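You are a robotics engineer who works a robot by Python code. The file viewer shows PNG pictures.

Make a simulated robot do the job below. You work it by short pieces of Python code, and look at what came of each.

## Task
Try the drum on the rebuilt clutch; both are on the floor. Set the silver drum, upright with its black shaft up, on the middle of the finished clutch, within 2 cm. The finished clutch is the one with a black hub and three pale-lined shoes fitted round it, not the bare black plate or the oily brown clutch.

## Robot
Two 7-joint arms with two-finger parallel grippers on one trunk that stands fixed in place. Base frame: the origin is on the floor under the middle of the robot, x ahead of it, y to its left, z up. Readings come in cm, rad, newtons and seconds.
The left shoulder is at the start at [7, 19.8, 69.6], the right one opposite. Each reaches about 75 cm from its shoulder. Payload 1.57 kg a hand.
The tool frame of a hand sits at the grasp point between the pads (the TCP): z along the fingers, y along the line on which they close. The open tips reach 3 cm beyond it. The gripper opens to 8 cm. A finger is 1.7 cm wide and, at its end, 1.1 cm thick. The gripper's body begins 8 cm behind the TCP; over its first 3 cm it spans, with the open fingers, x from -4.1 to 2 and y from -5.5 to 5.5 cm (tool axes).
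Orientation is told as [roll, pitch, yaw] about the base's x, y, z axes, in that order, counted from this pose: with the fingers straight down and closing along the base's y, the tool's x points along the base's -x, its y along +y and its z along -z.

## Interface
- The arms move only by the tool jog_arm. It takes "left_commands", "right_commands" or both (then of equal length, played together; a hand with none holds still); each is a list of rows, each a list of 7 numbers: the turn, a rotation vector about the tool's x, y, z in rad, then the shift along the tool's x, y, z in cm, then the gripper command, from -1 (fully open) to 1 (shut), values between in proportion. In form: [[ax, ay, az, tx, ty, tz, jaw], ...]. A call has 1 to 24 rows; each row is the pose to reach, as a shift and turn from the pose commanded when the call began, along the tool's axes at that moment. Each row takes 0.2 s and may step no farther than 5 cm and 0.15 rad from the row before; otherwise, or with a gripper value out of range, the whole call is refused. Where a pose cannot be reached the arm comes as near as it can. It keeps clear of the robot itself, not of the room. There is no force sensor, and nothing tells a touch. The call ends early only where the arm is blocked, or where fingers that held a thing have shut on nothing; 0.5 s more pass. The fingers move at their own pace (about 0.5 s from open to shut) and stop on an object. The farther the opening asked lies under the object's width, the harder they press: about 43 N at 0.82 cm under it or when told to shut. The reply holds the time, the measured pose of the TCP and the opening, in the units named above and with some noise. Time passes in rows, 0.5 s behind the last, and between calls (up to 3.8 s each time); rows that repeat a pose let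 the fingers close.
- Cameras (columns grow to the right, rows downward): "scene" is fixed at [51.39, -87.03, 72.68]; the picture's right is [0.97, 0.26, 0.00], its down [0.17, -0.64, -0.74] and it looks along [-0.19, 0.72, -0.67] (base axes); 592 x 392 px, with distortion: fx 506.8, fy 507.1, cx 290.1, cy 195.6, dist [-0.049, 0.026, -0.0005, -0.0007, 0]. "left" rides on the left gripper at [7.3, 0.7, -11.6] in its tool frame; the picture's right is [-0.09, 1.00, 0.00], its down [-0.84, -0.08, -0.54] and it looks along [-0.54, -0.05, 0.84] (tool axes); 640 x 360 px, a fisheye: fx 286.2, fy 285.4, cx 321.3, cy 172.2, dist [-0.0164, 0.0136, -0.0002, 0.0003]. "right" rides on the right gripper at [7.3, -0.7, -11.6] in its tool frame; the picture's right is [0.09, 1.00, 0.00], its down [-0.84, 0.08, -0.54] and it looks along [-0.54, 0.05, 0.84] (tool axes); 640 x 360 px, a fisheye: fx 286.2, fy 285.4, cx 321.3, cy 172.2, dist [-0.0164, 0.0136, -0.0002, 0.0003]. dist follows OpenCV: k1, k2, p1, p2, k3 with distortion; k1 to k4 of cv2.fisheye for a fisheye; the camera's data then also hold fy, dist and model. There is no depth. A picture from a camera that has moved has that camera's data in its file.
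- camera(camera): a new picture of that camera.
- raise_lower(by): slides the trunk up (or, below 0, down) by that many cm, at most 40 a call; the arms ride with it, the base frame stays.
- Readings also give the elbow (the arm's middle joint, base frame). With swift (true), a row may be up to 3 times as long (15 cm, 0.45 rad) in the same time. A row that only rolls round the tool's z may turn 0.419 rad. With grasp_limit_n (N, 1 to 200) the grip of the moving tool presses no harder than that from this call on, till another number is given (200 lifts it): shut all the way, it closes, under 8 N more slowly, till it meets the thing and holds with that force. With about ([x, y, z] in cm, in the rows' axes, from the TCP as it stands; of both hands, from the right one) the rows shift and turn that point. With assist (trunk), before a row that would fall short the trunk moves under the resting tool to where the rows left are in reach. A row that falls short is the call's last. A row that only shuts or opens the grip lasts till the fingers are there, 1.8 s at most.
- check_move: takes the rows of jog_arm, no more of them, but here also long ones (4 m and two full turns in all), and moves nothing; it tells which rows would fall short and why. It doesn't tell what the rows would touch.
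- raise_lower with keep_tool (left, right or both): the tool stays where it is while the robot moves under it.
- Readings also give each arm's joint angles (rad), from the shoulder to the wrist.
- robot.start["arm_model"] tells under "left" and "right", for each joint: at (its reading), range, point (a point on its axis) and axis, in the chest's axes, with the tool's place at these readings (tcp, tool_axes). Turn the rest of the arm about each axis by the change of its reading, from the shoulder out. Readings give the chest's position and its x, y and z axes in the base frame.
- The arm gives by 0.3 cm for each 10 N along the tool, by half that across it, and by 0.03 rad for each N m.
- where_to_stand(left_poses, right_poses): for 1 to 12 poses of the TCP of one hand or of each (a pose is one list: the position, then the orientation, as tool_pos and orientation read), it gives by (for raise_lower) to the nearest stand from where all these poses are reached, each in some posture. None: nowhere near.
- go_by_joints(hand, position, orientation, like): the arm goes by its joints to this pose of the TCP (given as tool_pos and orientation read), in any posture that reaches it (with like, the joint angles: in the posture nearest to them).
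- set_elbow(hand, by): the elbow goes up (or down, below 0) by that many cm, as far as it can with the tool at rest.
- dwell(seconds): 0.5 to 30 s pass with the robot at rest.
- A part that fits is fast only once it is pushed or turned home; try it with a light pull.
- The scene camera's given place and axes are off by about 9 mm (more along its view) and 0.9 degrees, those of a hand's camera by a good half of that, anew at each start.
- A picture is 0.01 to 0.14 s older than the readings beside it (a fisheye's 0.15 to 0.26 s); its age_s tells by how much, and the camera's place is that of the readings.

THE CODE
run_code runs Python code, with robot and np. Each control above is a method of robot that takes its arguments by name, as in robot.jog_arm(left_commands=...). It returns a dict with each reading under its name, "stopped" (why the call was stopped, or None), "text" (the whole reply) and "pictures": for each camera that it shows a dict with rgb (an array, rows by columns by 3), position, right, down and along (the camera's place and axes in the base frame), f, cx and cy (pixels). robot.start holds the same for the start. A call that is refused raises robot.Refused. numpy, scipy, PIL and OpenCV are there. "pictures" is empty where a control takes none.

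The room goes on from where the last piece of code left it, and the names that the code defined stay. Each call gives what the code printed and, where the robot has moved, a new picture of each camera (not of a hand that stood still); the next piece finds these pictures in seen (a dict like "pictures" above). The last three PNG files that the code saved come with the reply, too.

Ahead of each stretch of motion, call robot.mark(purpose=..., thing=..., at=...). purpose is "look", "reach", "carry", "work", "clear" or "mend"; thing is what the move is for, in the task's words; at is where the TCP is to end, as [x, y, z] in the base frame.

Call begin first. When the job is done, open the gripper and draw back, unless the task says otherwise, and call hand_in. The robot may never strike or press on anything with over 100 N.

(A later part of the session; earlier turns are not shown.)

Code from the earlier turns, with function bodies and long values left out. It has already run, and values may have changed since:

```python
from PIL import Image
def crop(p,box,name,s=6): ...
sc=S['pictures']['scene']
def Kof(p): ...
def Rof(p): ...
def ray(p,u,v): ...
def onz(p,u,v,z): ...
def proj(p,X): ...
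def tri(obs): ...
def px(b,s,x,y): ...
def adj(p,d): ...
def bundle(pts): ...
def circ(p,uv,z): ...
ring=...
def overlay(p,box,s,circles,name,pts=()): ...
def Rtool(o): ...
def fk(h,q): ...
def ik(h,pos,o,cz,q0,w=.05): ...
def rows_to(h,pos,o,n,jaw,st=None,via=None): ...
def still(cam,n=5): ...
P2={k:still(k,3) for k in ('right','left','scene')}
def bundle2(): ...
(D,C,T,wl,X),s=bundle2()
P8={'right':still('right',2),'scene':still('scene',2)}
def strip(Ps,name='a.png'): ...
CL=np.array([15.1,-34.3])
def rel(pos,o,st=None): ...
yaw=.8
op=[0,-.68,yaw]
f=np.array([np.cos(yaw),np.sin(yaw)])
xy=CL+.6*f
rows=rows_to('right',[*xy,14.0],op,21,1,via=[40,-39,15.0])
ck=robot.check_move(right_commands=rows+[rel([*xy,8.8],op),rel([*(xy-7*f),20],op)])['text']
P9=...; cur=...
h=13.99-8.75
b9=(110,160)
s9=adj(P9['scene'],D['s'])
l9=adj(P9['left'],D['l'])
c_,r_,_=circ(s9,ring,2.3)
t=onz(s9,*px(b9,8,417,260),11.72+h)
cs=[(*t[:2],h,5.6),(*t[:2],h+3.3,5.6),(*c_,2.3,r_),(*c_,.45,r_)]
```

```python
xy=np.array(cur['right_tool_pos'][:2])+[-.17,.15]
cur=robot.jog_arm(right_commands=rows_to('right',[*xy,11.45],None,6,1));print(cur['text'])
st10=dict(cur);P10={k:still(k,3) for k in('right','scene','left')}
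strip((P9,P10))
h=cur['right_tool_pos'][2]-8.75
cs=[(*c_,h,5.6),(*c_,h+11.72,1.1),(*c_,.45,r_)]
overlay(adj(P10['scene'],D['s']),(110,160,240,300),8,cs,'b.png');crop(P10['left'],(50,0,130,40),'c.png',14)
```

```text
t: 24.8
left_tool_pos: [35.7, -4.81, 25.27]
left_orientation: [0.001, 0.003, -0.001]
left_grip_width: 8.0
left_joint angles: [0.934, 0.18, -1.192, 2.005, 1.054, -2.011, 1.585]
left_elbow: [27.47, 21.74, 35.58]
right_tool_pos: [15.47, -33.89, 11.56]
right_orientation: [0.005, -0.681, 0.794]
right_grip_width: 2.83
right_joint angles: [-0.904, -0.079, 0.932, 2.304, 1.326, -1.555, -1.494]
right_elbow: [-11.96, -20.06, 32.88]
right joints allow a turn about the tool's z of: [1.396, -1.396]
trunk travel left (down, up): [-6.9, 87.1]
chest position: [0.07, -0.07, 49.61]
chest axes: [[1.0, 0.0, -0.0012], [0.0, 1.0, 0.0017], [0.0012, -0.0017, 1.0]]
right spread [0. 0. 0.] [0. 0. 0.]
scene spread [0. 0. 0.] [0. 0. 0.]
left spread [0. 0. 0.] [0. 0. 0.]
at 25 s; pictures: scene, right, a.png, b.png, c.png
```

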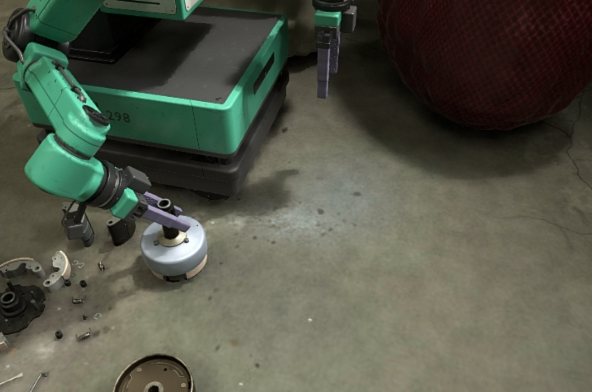

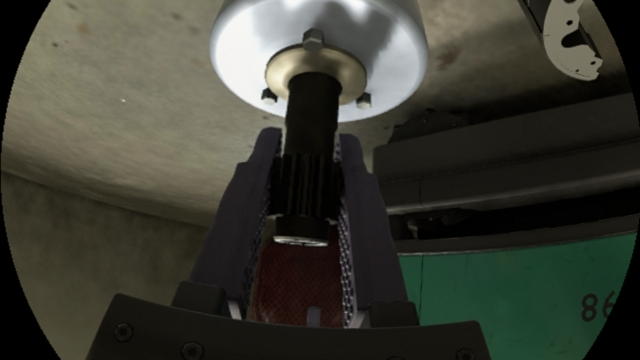

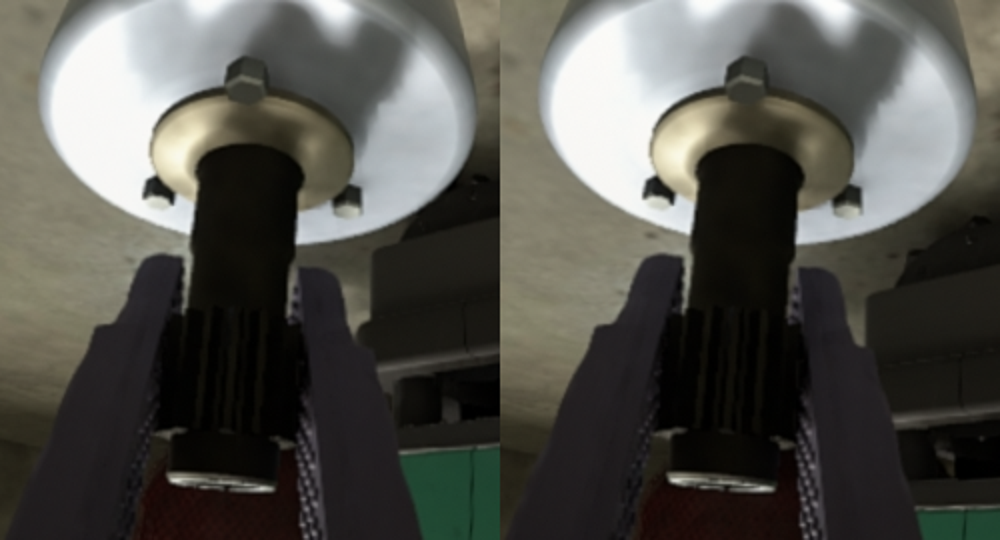

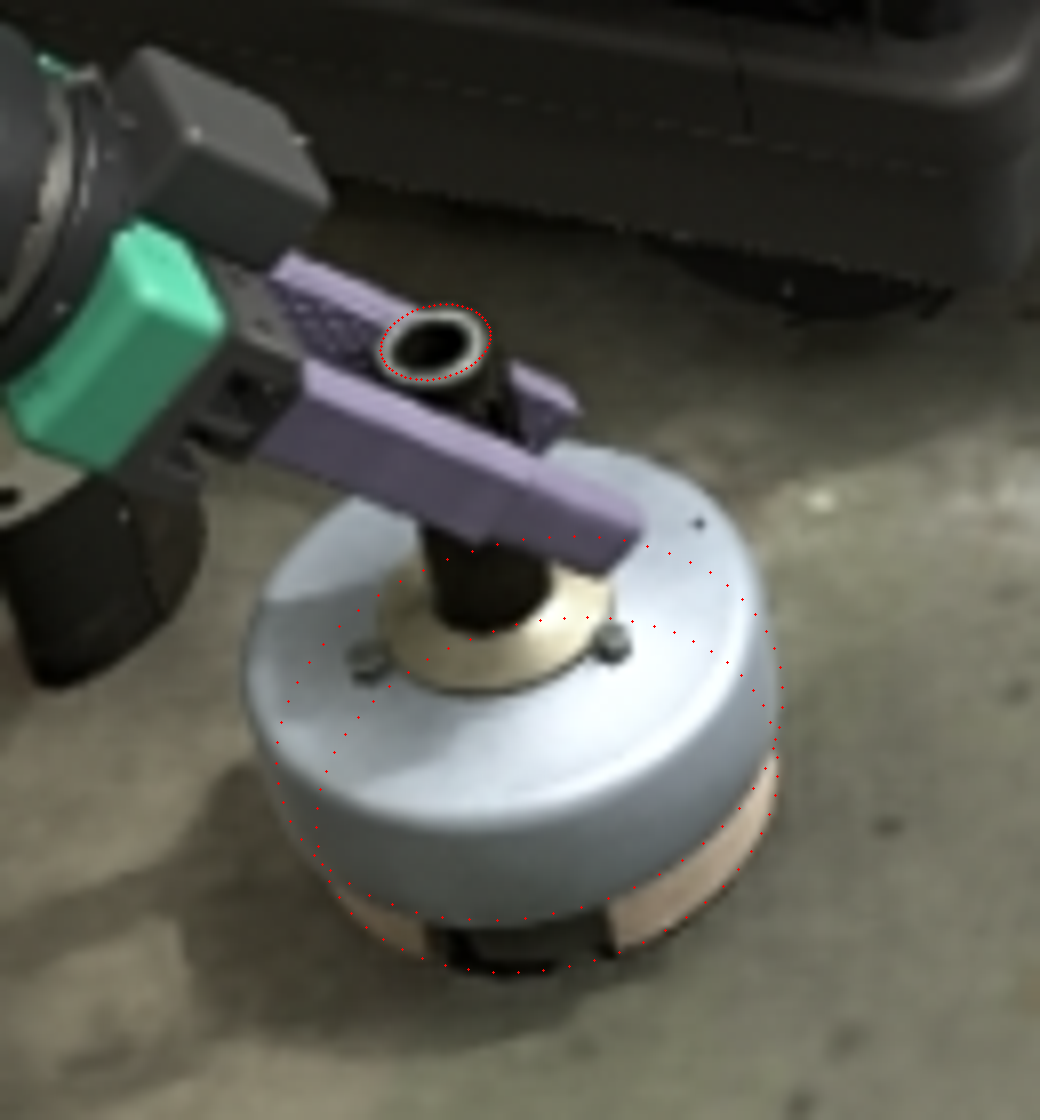

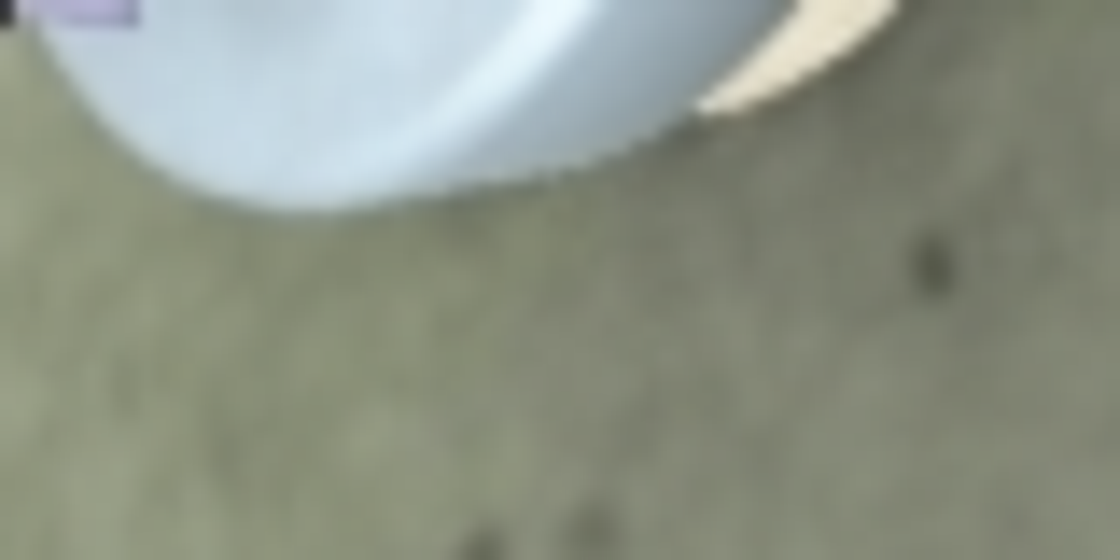

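```python
robot.mark(purpose="carry",thing="silver drum onto the finished clutch",at=[15.45,-33.87,9.0])
p=np.array(cur['right_tool_pos'])
cur=robot.jog_arm(right_commands=rows_to('right',p+[0,.04,-1.1],None,4,1));print(cur['text'])
st11=dict(cur);P11={k:still(k,3) for k in('right','scene','left')}
strip((P10,P11))
h=cur['right_tool_pos'][2]-8.75
cs=[(*c_,h,5.6),(*c_,h+11.72,1.1),(*c_,.45,r_)]
overlay(adj(P11['scene'],D['s']),(110,160,240,300),8,cs,'b.png');crop(P11['left'],(50,0,130,40),'c.png',14)
```

```text
t: 26.0
left_tool_pos: [35.7, -4.82, 25.27]
left_orientation: [0.001, 0.003, -0.001]
left_grip_width: 8.0
left_joint angles: [0.934, 0.18, -1.192, 2.005, 1.054, -2.011, 1.585]
left_elbow: [27.47, 21.74, 35.58]
right_tool_pos: [15.55, -33.77, 10.44]
right_orientation: [0.005, -0.681, 0.794]
right_grip_width: 2.83
right_joint angles: [-0.895, -0.08, 0.909, 2.272, 1.306, -1.536, -1.517]
right_elbow: [-11.4, -20.18, 32.38]
right joints allow a turn about the tool's z of: [1.222, -1.396]
trunk travel left (down, up): [-6.9, 87.1]
chest position: [0.07, -0.07, 49.61]
chest axes: [[1.0, 0.0, -0.0012], [0.0, 1.0, 0.0017], [0.0012, -0.0017, 1.0]]
right spread [0. 0. 0.] [0. 0. 0.]
scene spread [0. 0. 0.] [0. 0. 0.]
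left spread [0. 0. 0.] [0. 0. 0.]
at 26 s; pictures: scene, right, a.png, b.png, c.png
```

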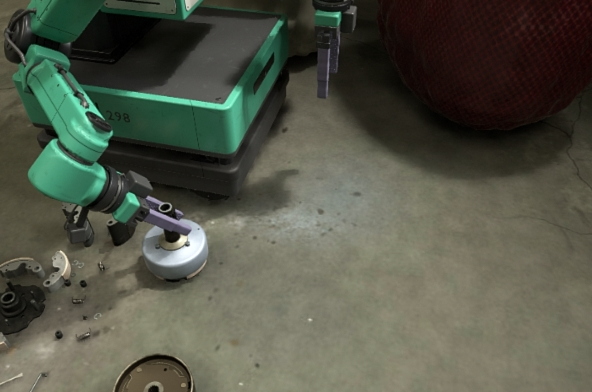

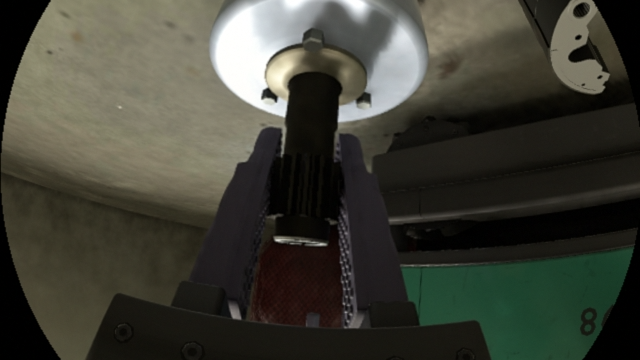

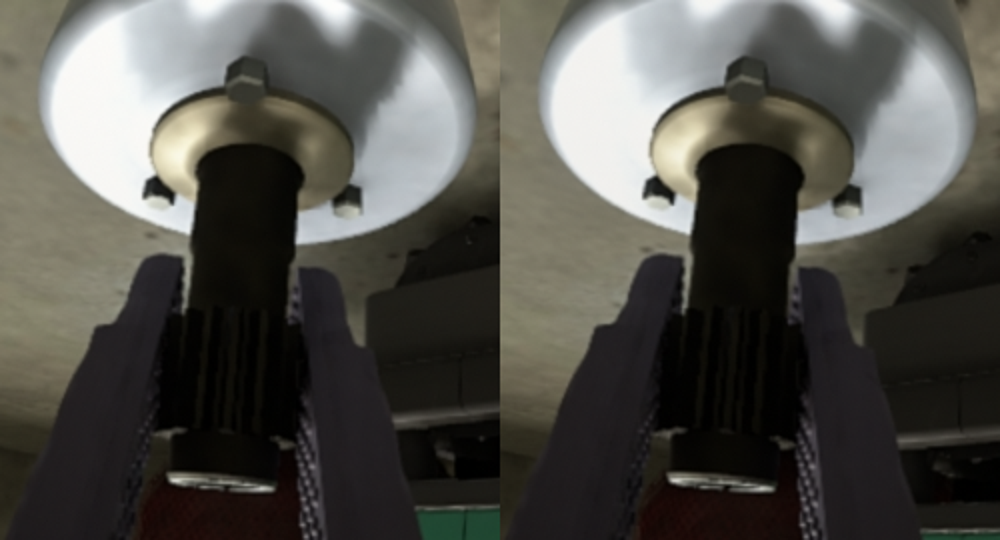

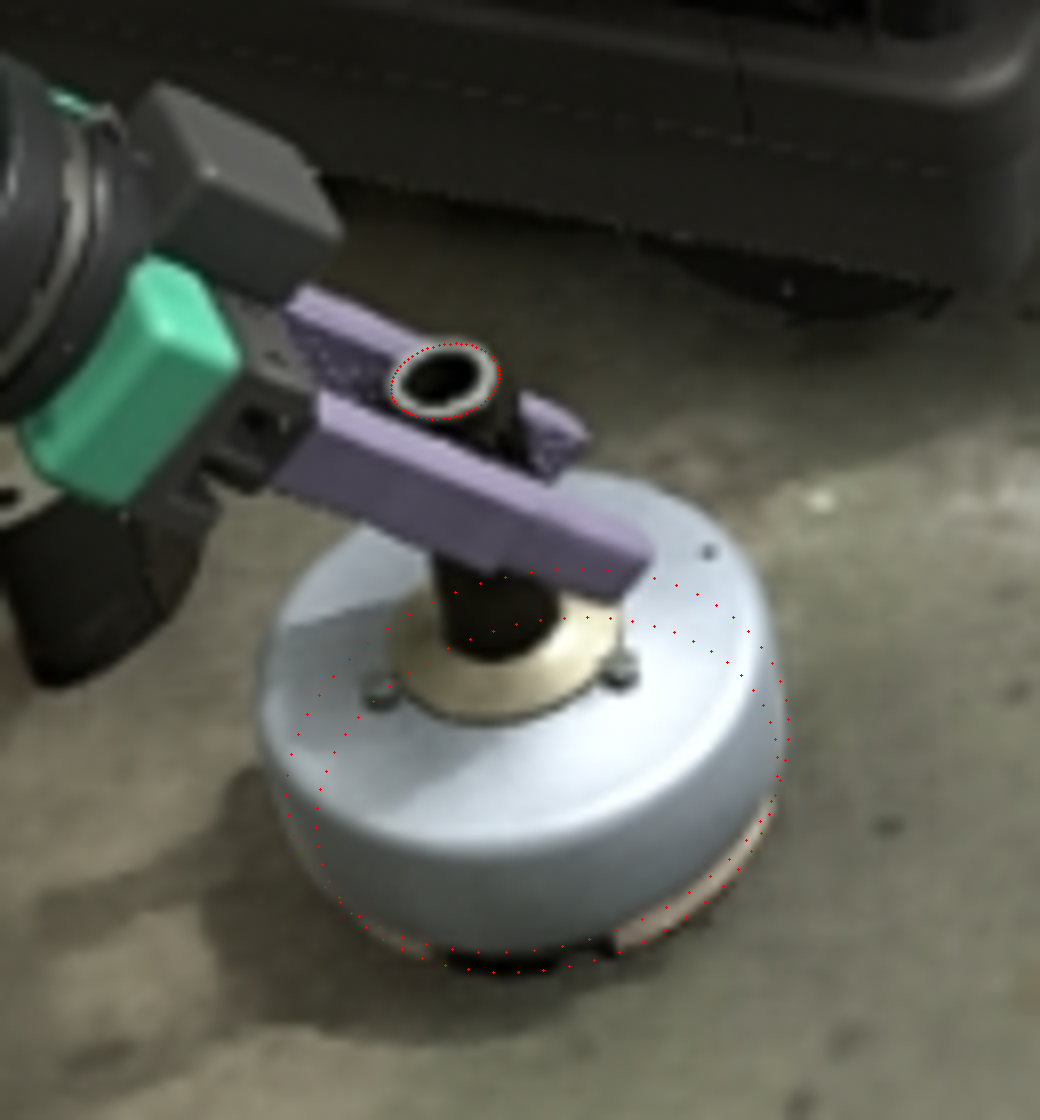

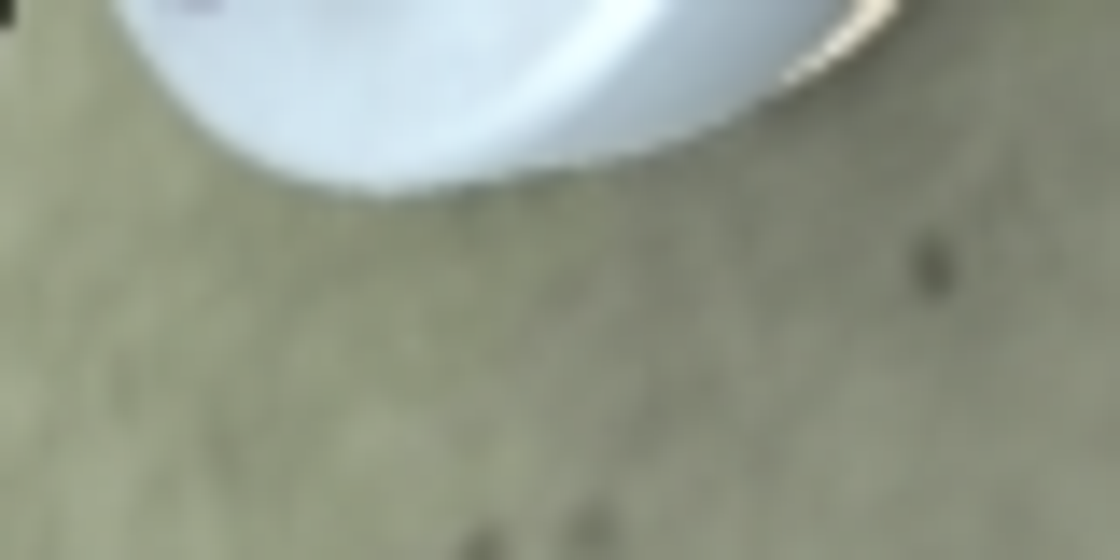

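```python
p=np.array(cur['right_tool_pos'])
cur=robot.jog_arm(right_commands=rows_to('right',p+[-.03,-.04,-1.55],None,6,1));print(cur['text'])
st12=dict(cur);P12={k:still(k,3) for k in('right','scene','left')}
strip((P11,P12))
h=cur['right_tool_pos'][2]-8.75
cs=[(*c_,h,5.6),(*c_,h+11.72,1.1)]
overlay(adj(P12['scene'],D['s']),(110,160,240,300),8,cs,'b.png');crop(P12['left'],(50,0,130,40),'c.png',14)
```

```text
t: 27.5
left_tool_pos: [35.7, -4.81, 25.27]
left_orientation: [0.001, 0.003, -0.001]
left_grip_width: 8.0
left_joint angles: [0.934, 0.18, -1.192, 2.005, 1.054, -2.011, 1.585]
left_elbow: [27.47, 21.74, 35.58]
right_tool_pos: [15.36, -33.85, 9.07]
right_orientation: [0.004, -0.683, 0.797]
right_grip_width: 2.83
right_joint angles: [-0.88, -0.072, 0.881, 2.217, 1.283, -1.51, -1.552]
right_elbow: [-11.28, -20.21, 32.17]
right joints allow a turn about the tool's z of: [1.047, -1.396]
trunk travel left (down, up): [-6.9, 87.1]
chest position: [0.07, -0.07, 49.61]
chest axes: [[1.0, 0.0, -0.0012], [0.0, 1.0, 0.0017], [0.0012, -0.0017, 1.0]]
right spread [0. 0. 0.] [0. 0. 0.]
scene spread [0. 0. 0.] [0. 0. 0.]
left spread [0. 0. 0.] [0. 0. 0.]
at 28 s; pictures: scene, right, a.png, b.png, c.png
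```

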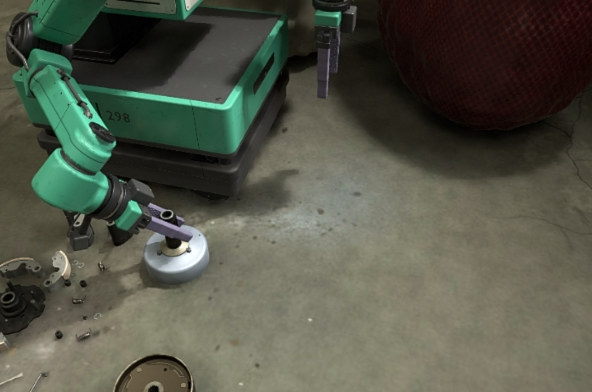

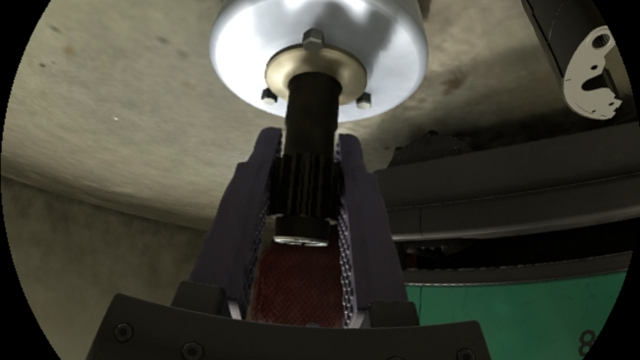

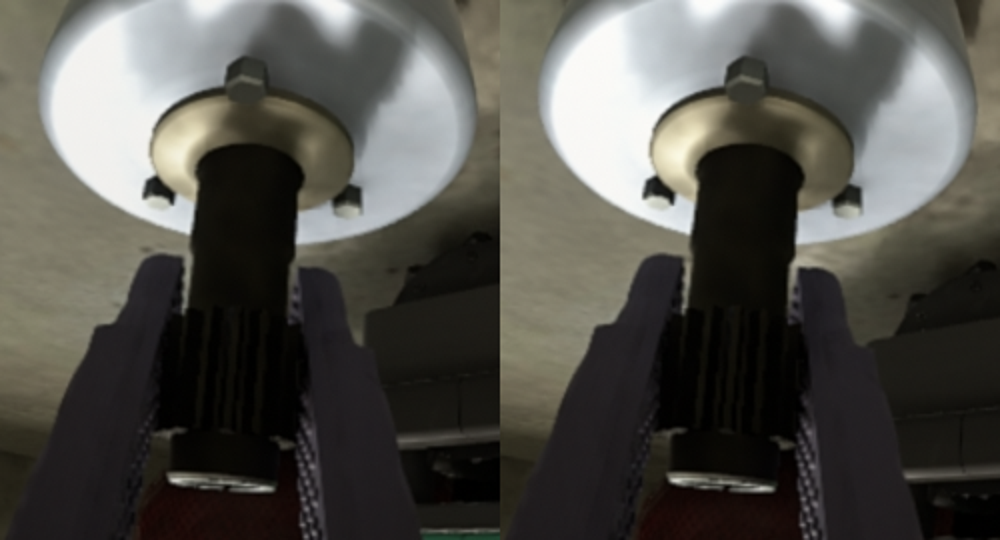

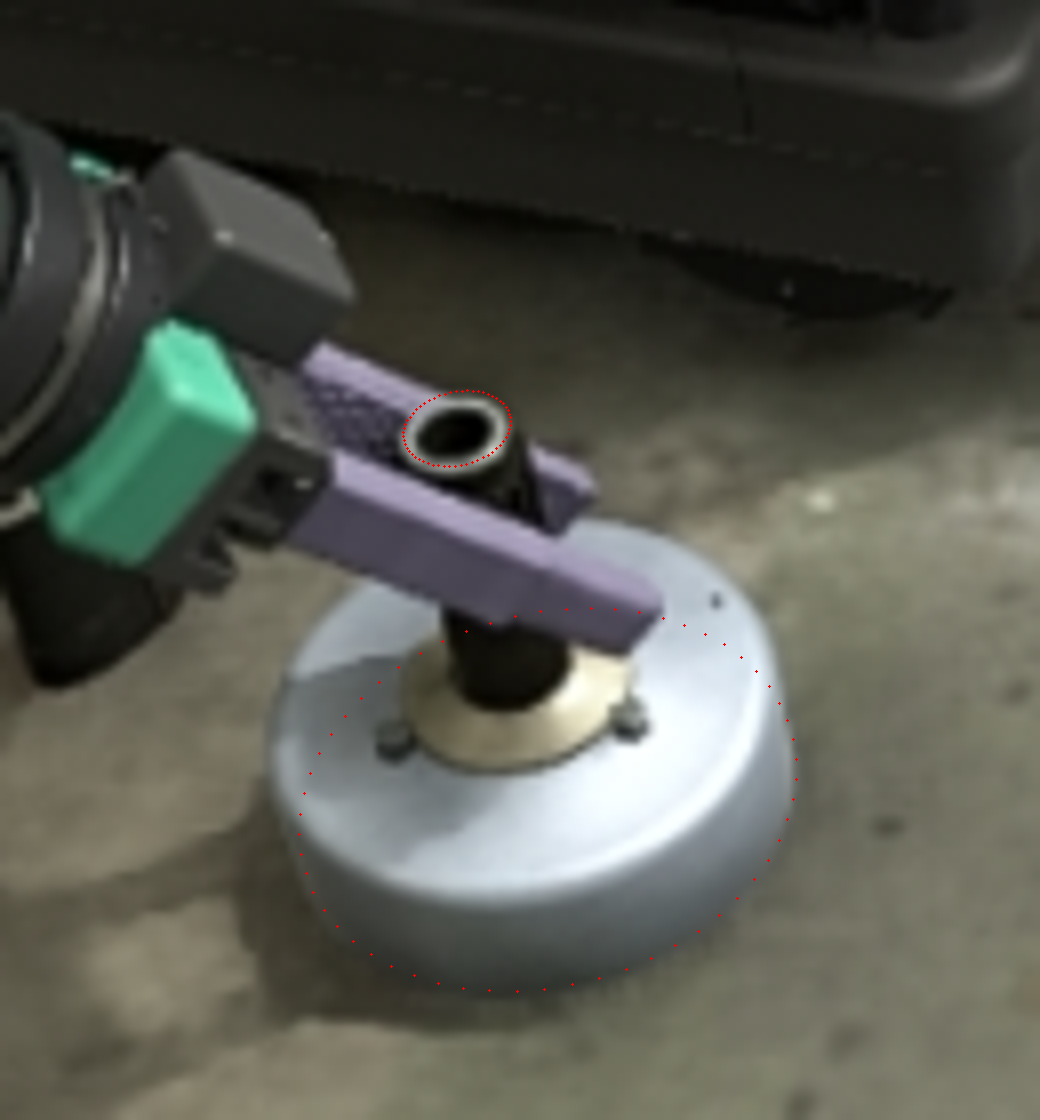

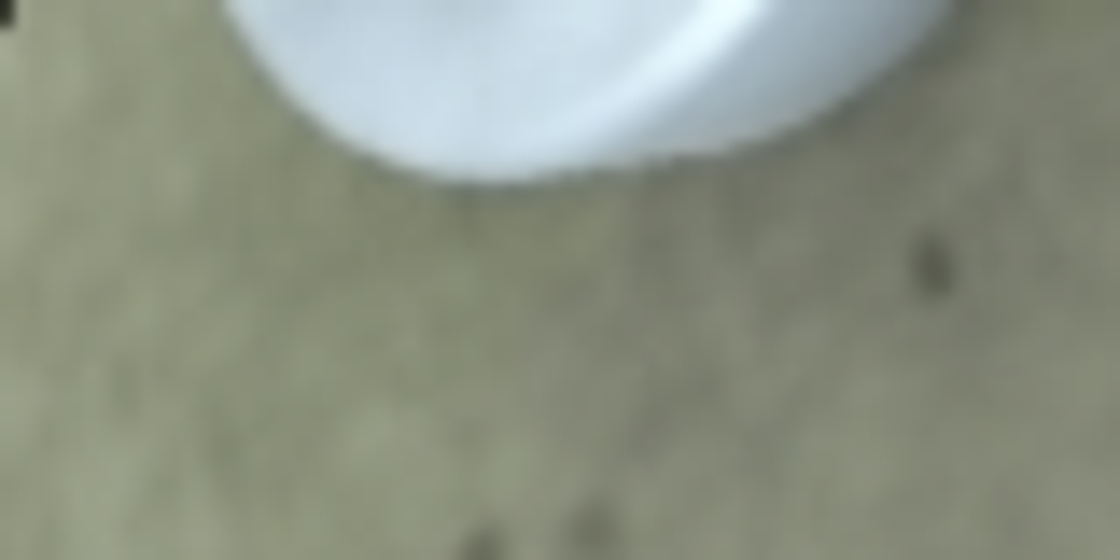

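```python
p=np.array(cur['right_tool_pos'])
cur=robot.jog_arm(right_commands=rows_to('right',p+[0,0,-.3],None,2,1));print(cur['right_tool_pos'],cur['right_orientation'],cur['stopped'])
p=np.array(cur['right_tool_pos']);back=p+[*(-6*f),13]
rows=[[0,0,0,0,0,0,-1]]+rows_to('right',back,None,7,-1)
ck=robot.check_move(right_commands=rows)['text'];print(ck)
if 'every row' in ck:
    robot.mark(purpose="clear",thing="silver drum",at=[float(v) for v in back])
    cur=robot.jog_arm(right_commands=rows);print(cur['text'])
    P13={k:still(k,3) for k in('right','scene')}
    overlay(adj(P13['scene'],D['s']),(110,160,240,300),8,[(*c_,0,5.6),(*c_,11.72,1.1)],'b.png')
    im=Image.fromarray(np.hstack([np.asarray(sc['rgb'])[170:392,0:240],P13['scene']['rgb'][170:392,0:240]]).astype(np.uint8));im.resize((im.width*4,im.height*4),Image.BICUBIC).save('a.png')
```

```text
[15.41, -33.85, 8.78] [0.001, -0.683, 0.798] None
every row is in reach
t: 31.1
left_tool_pos: [35.69, -4.81, 25.29]
left_orientation: [0.001, 0.003, -0.001]
left_grip_width: 8.0
left_joint angles: [0.934, 0.18, -1.192, 2.005, 1.054, -2.011, 1.585]
left_elbow: [27.89, 22.01, 35.7]
right_tool_pos: [11.13, -38.01, 21.63]
right_orientation: [0.003, -0.682, 0.804]
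right_grip_width: 8.02
right_joint angles: [-1.019, 0.002, 1.344, 2.372, 1.726, -1.766, -1.417]
right_elbow: [-13.93, -22.65, 35.81]
right joints allow a turn about the tool's z of: [4.363, -1.571]
trunk travel left (down, up): [-6.9, 87.1]
chest position: [0.05, -0.04, 49.61]
chest axes: [[1.0, 0.0, -0.0007], [0.0, 1.0, 0.0011], [0.0007, -0.0011, 1.0]]
right spread [0. 0. 0.] [0. 0. 0.]
scene spread [0. 0. 0.] [0. 0. 0.]
at 31 s; pictures: scene, right, b.png, a.png
```

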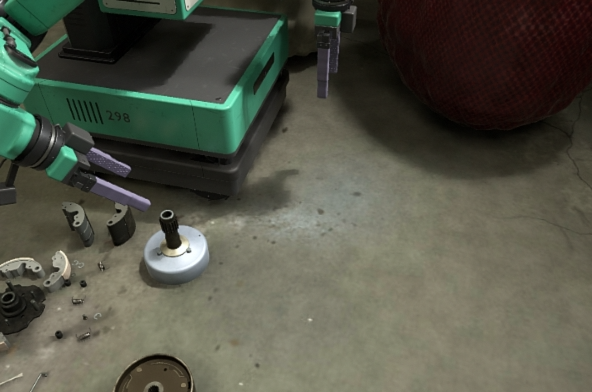

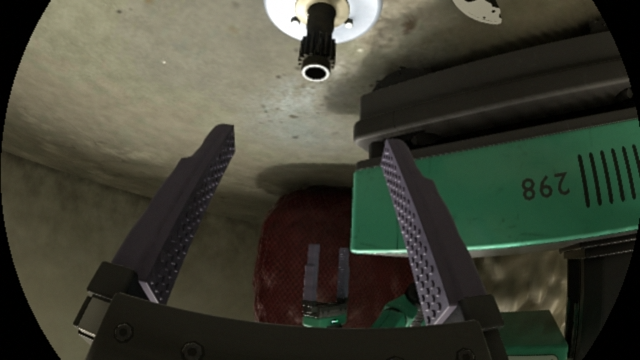

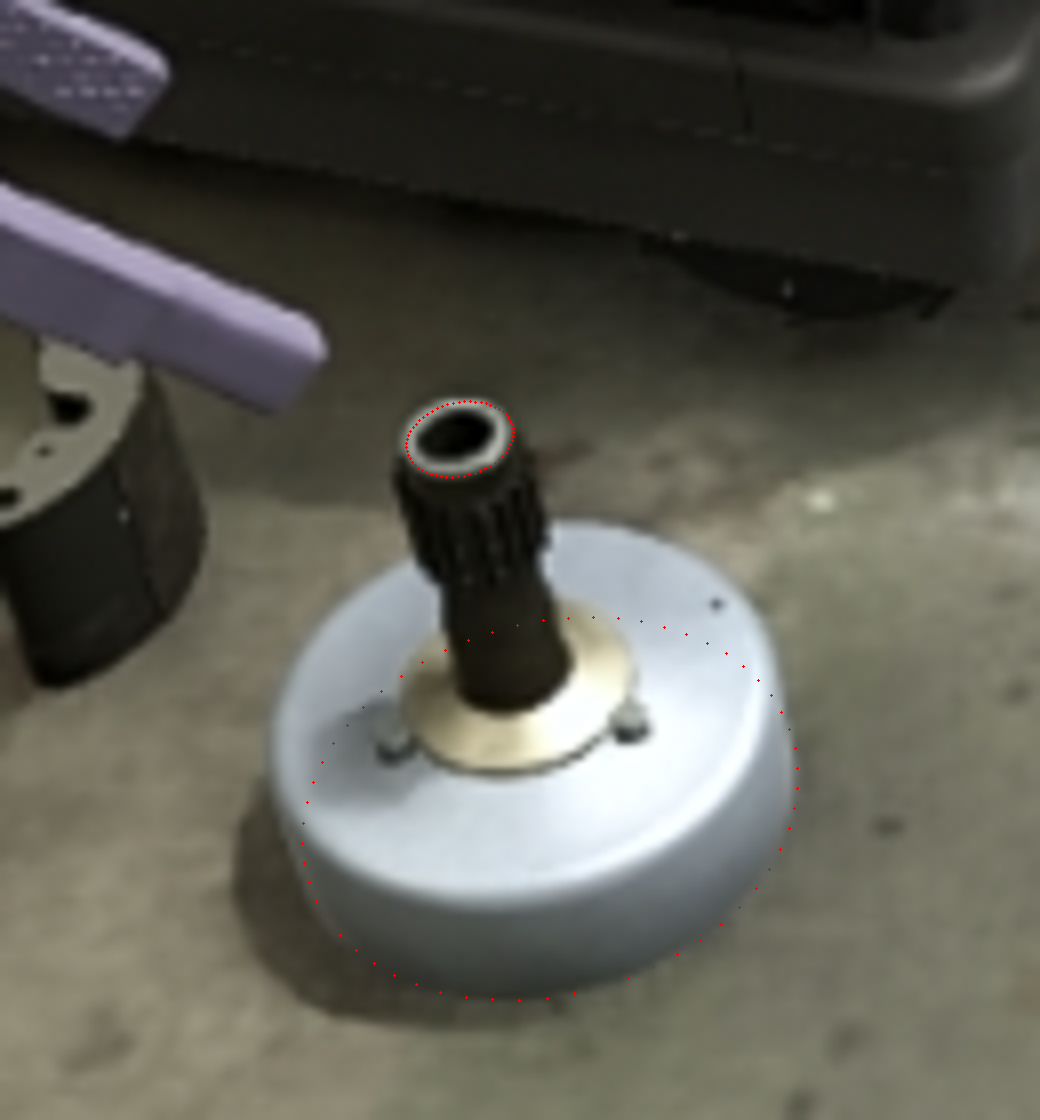

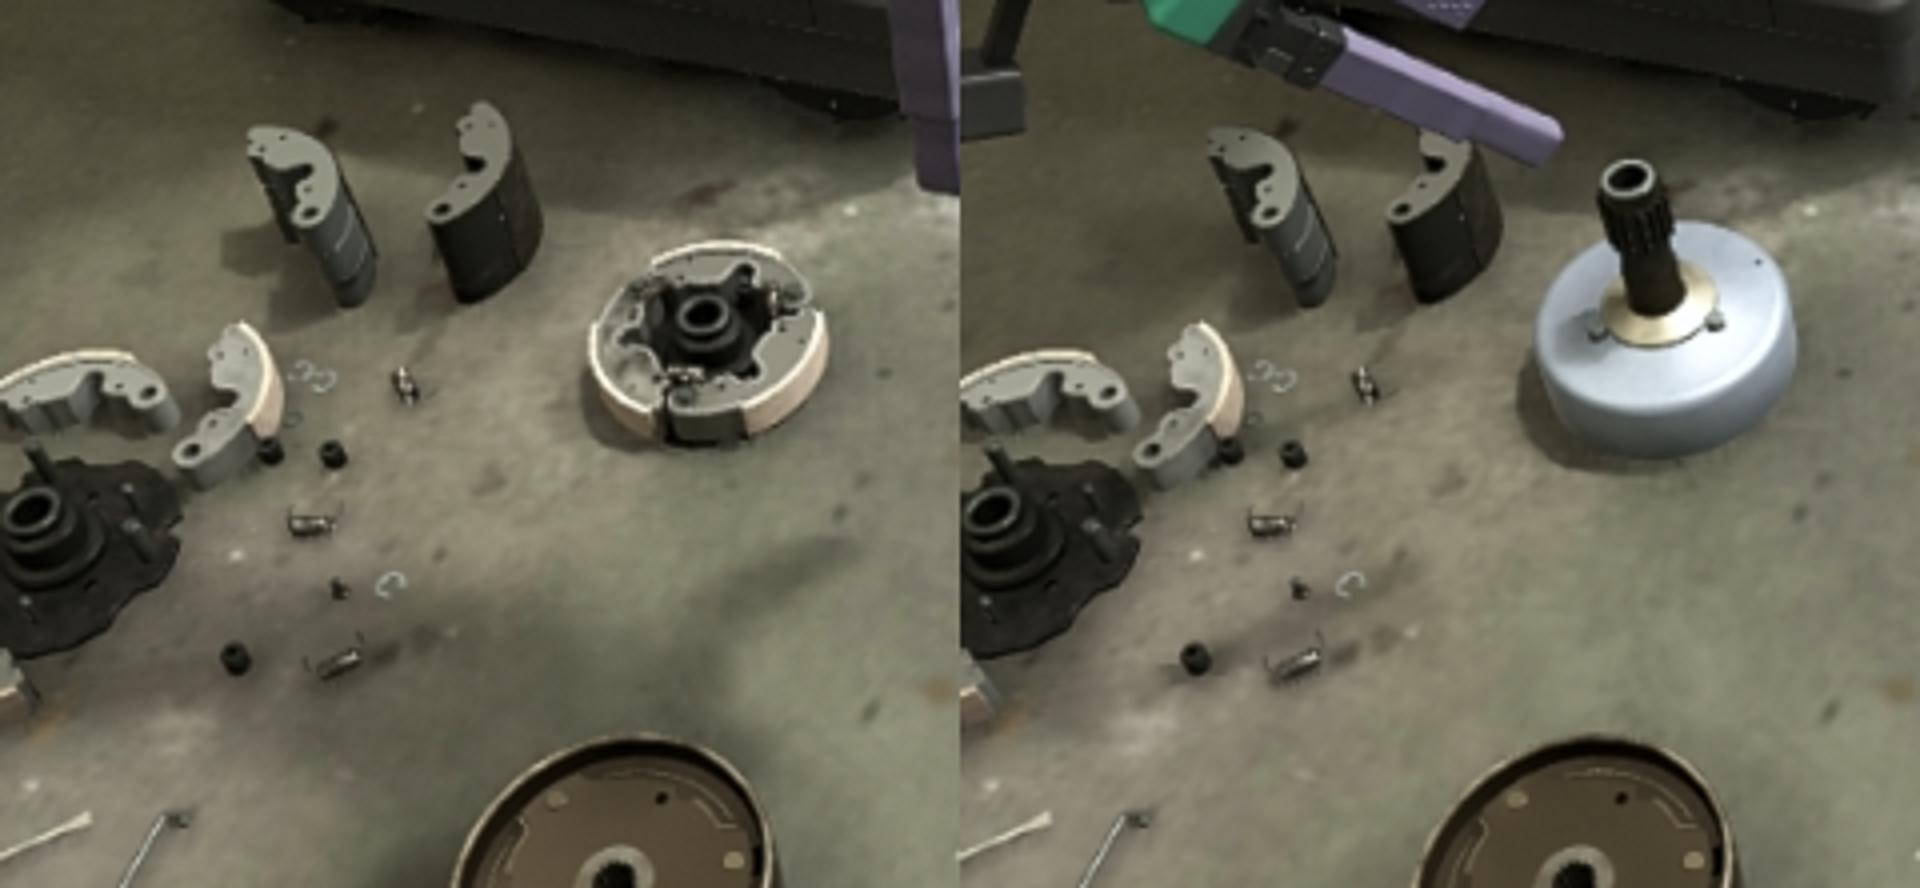

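Request:
hand_in()

```text
Handed in.
```

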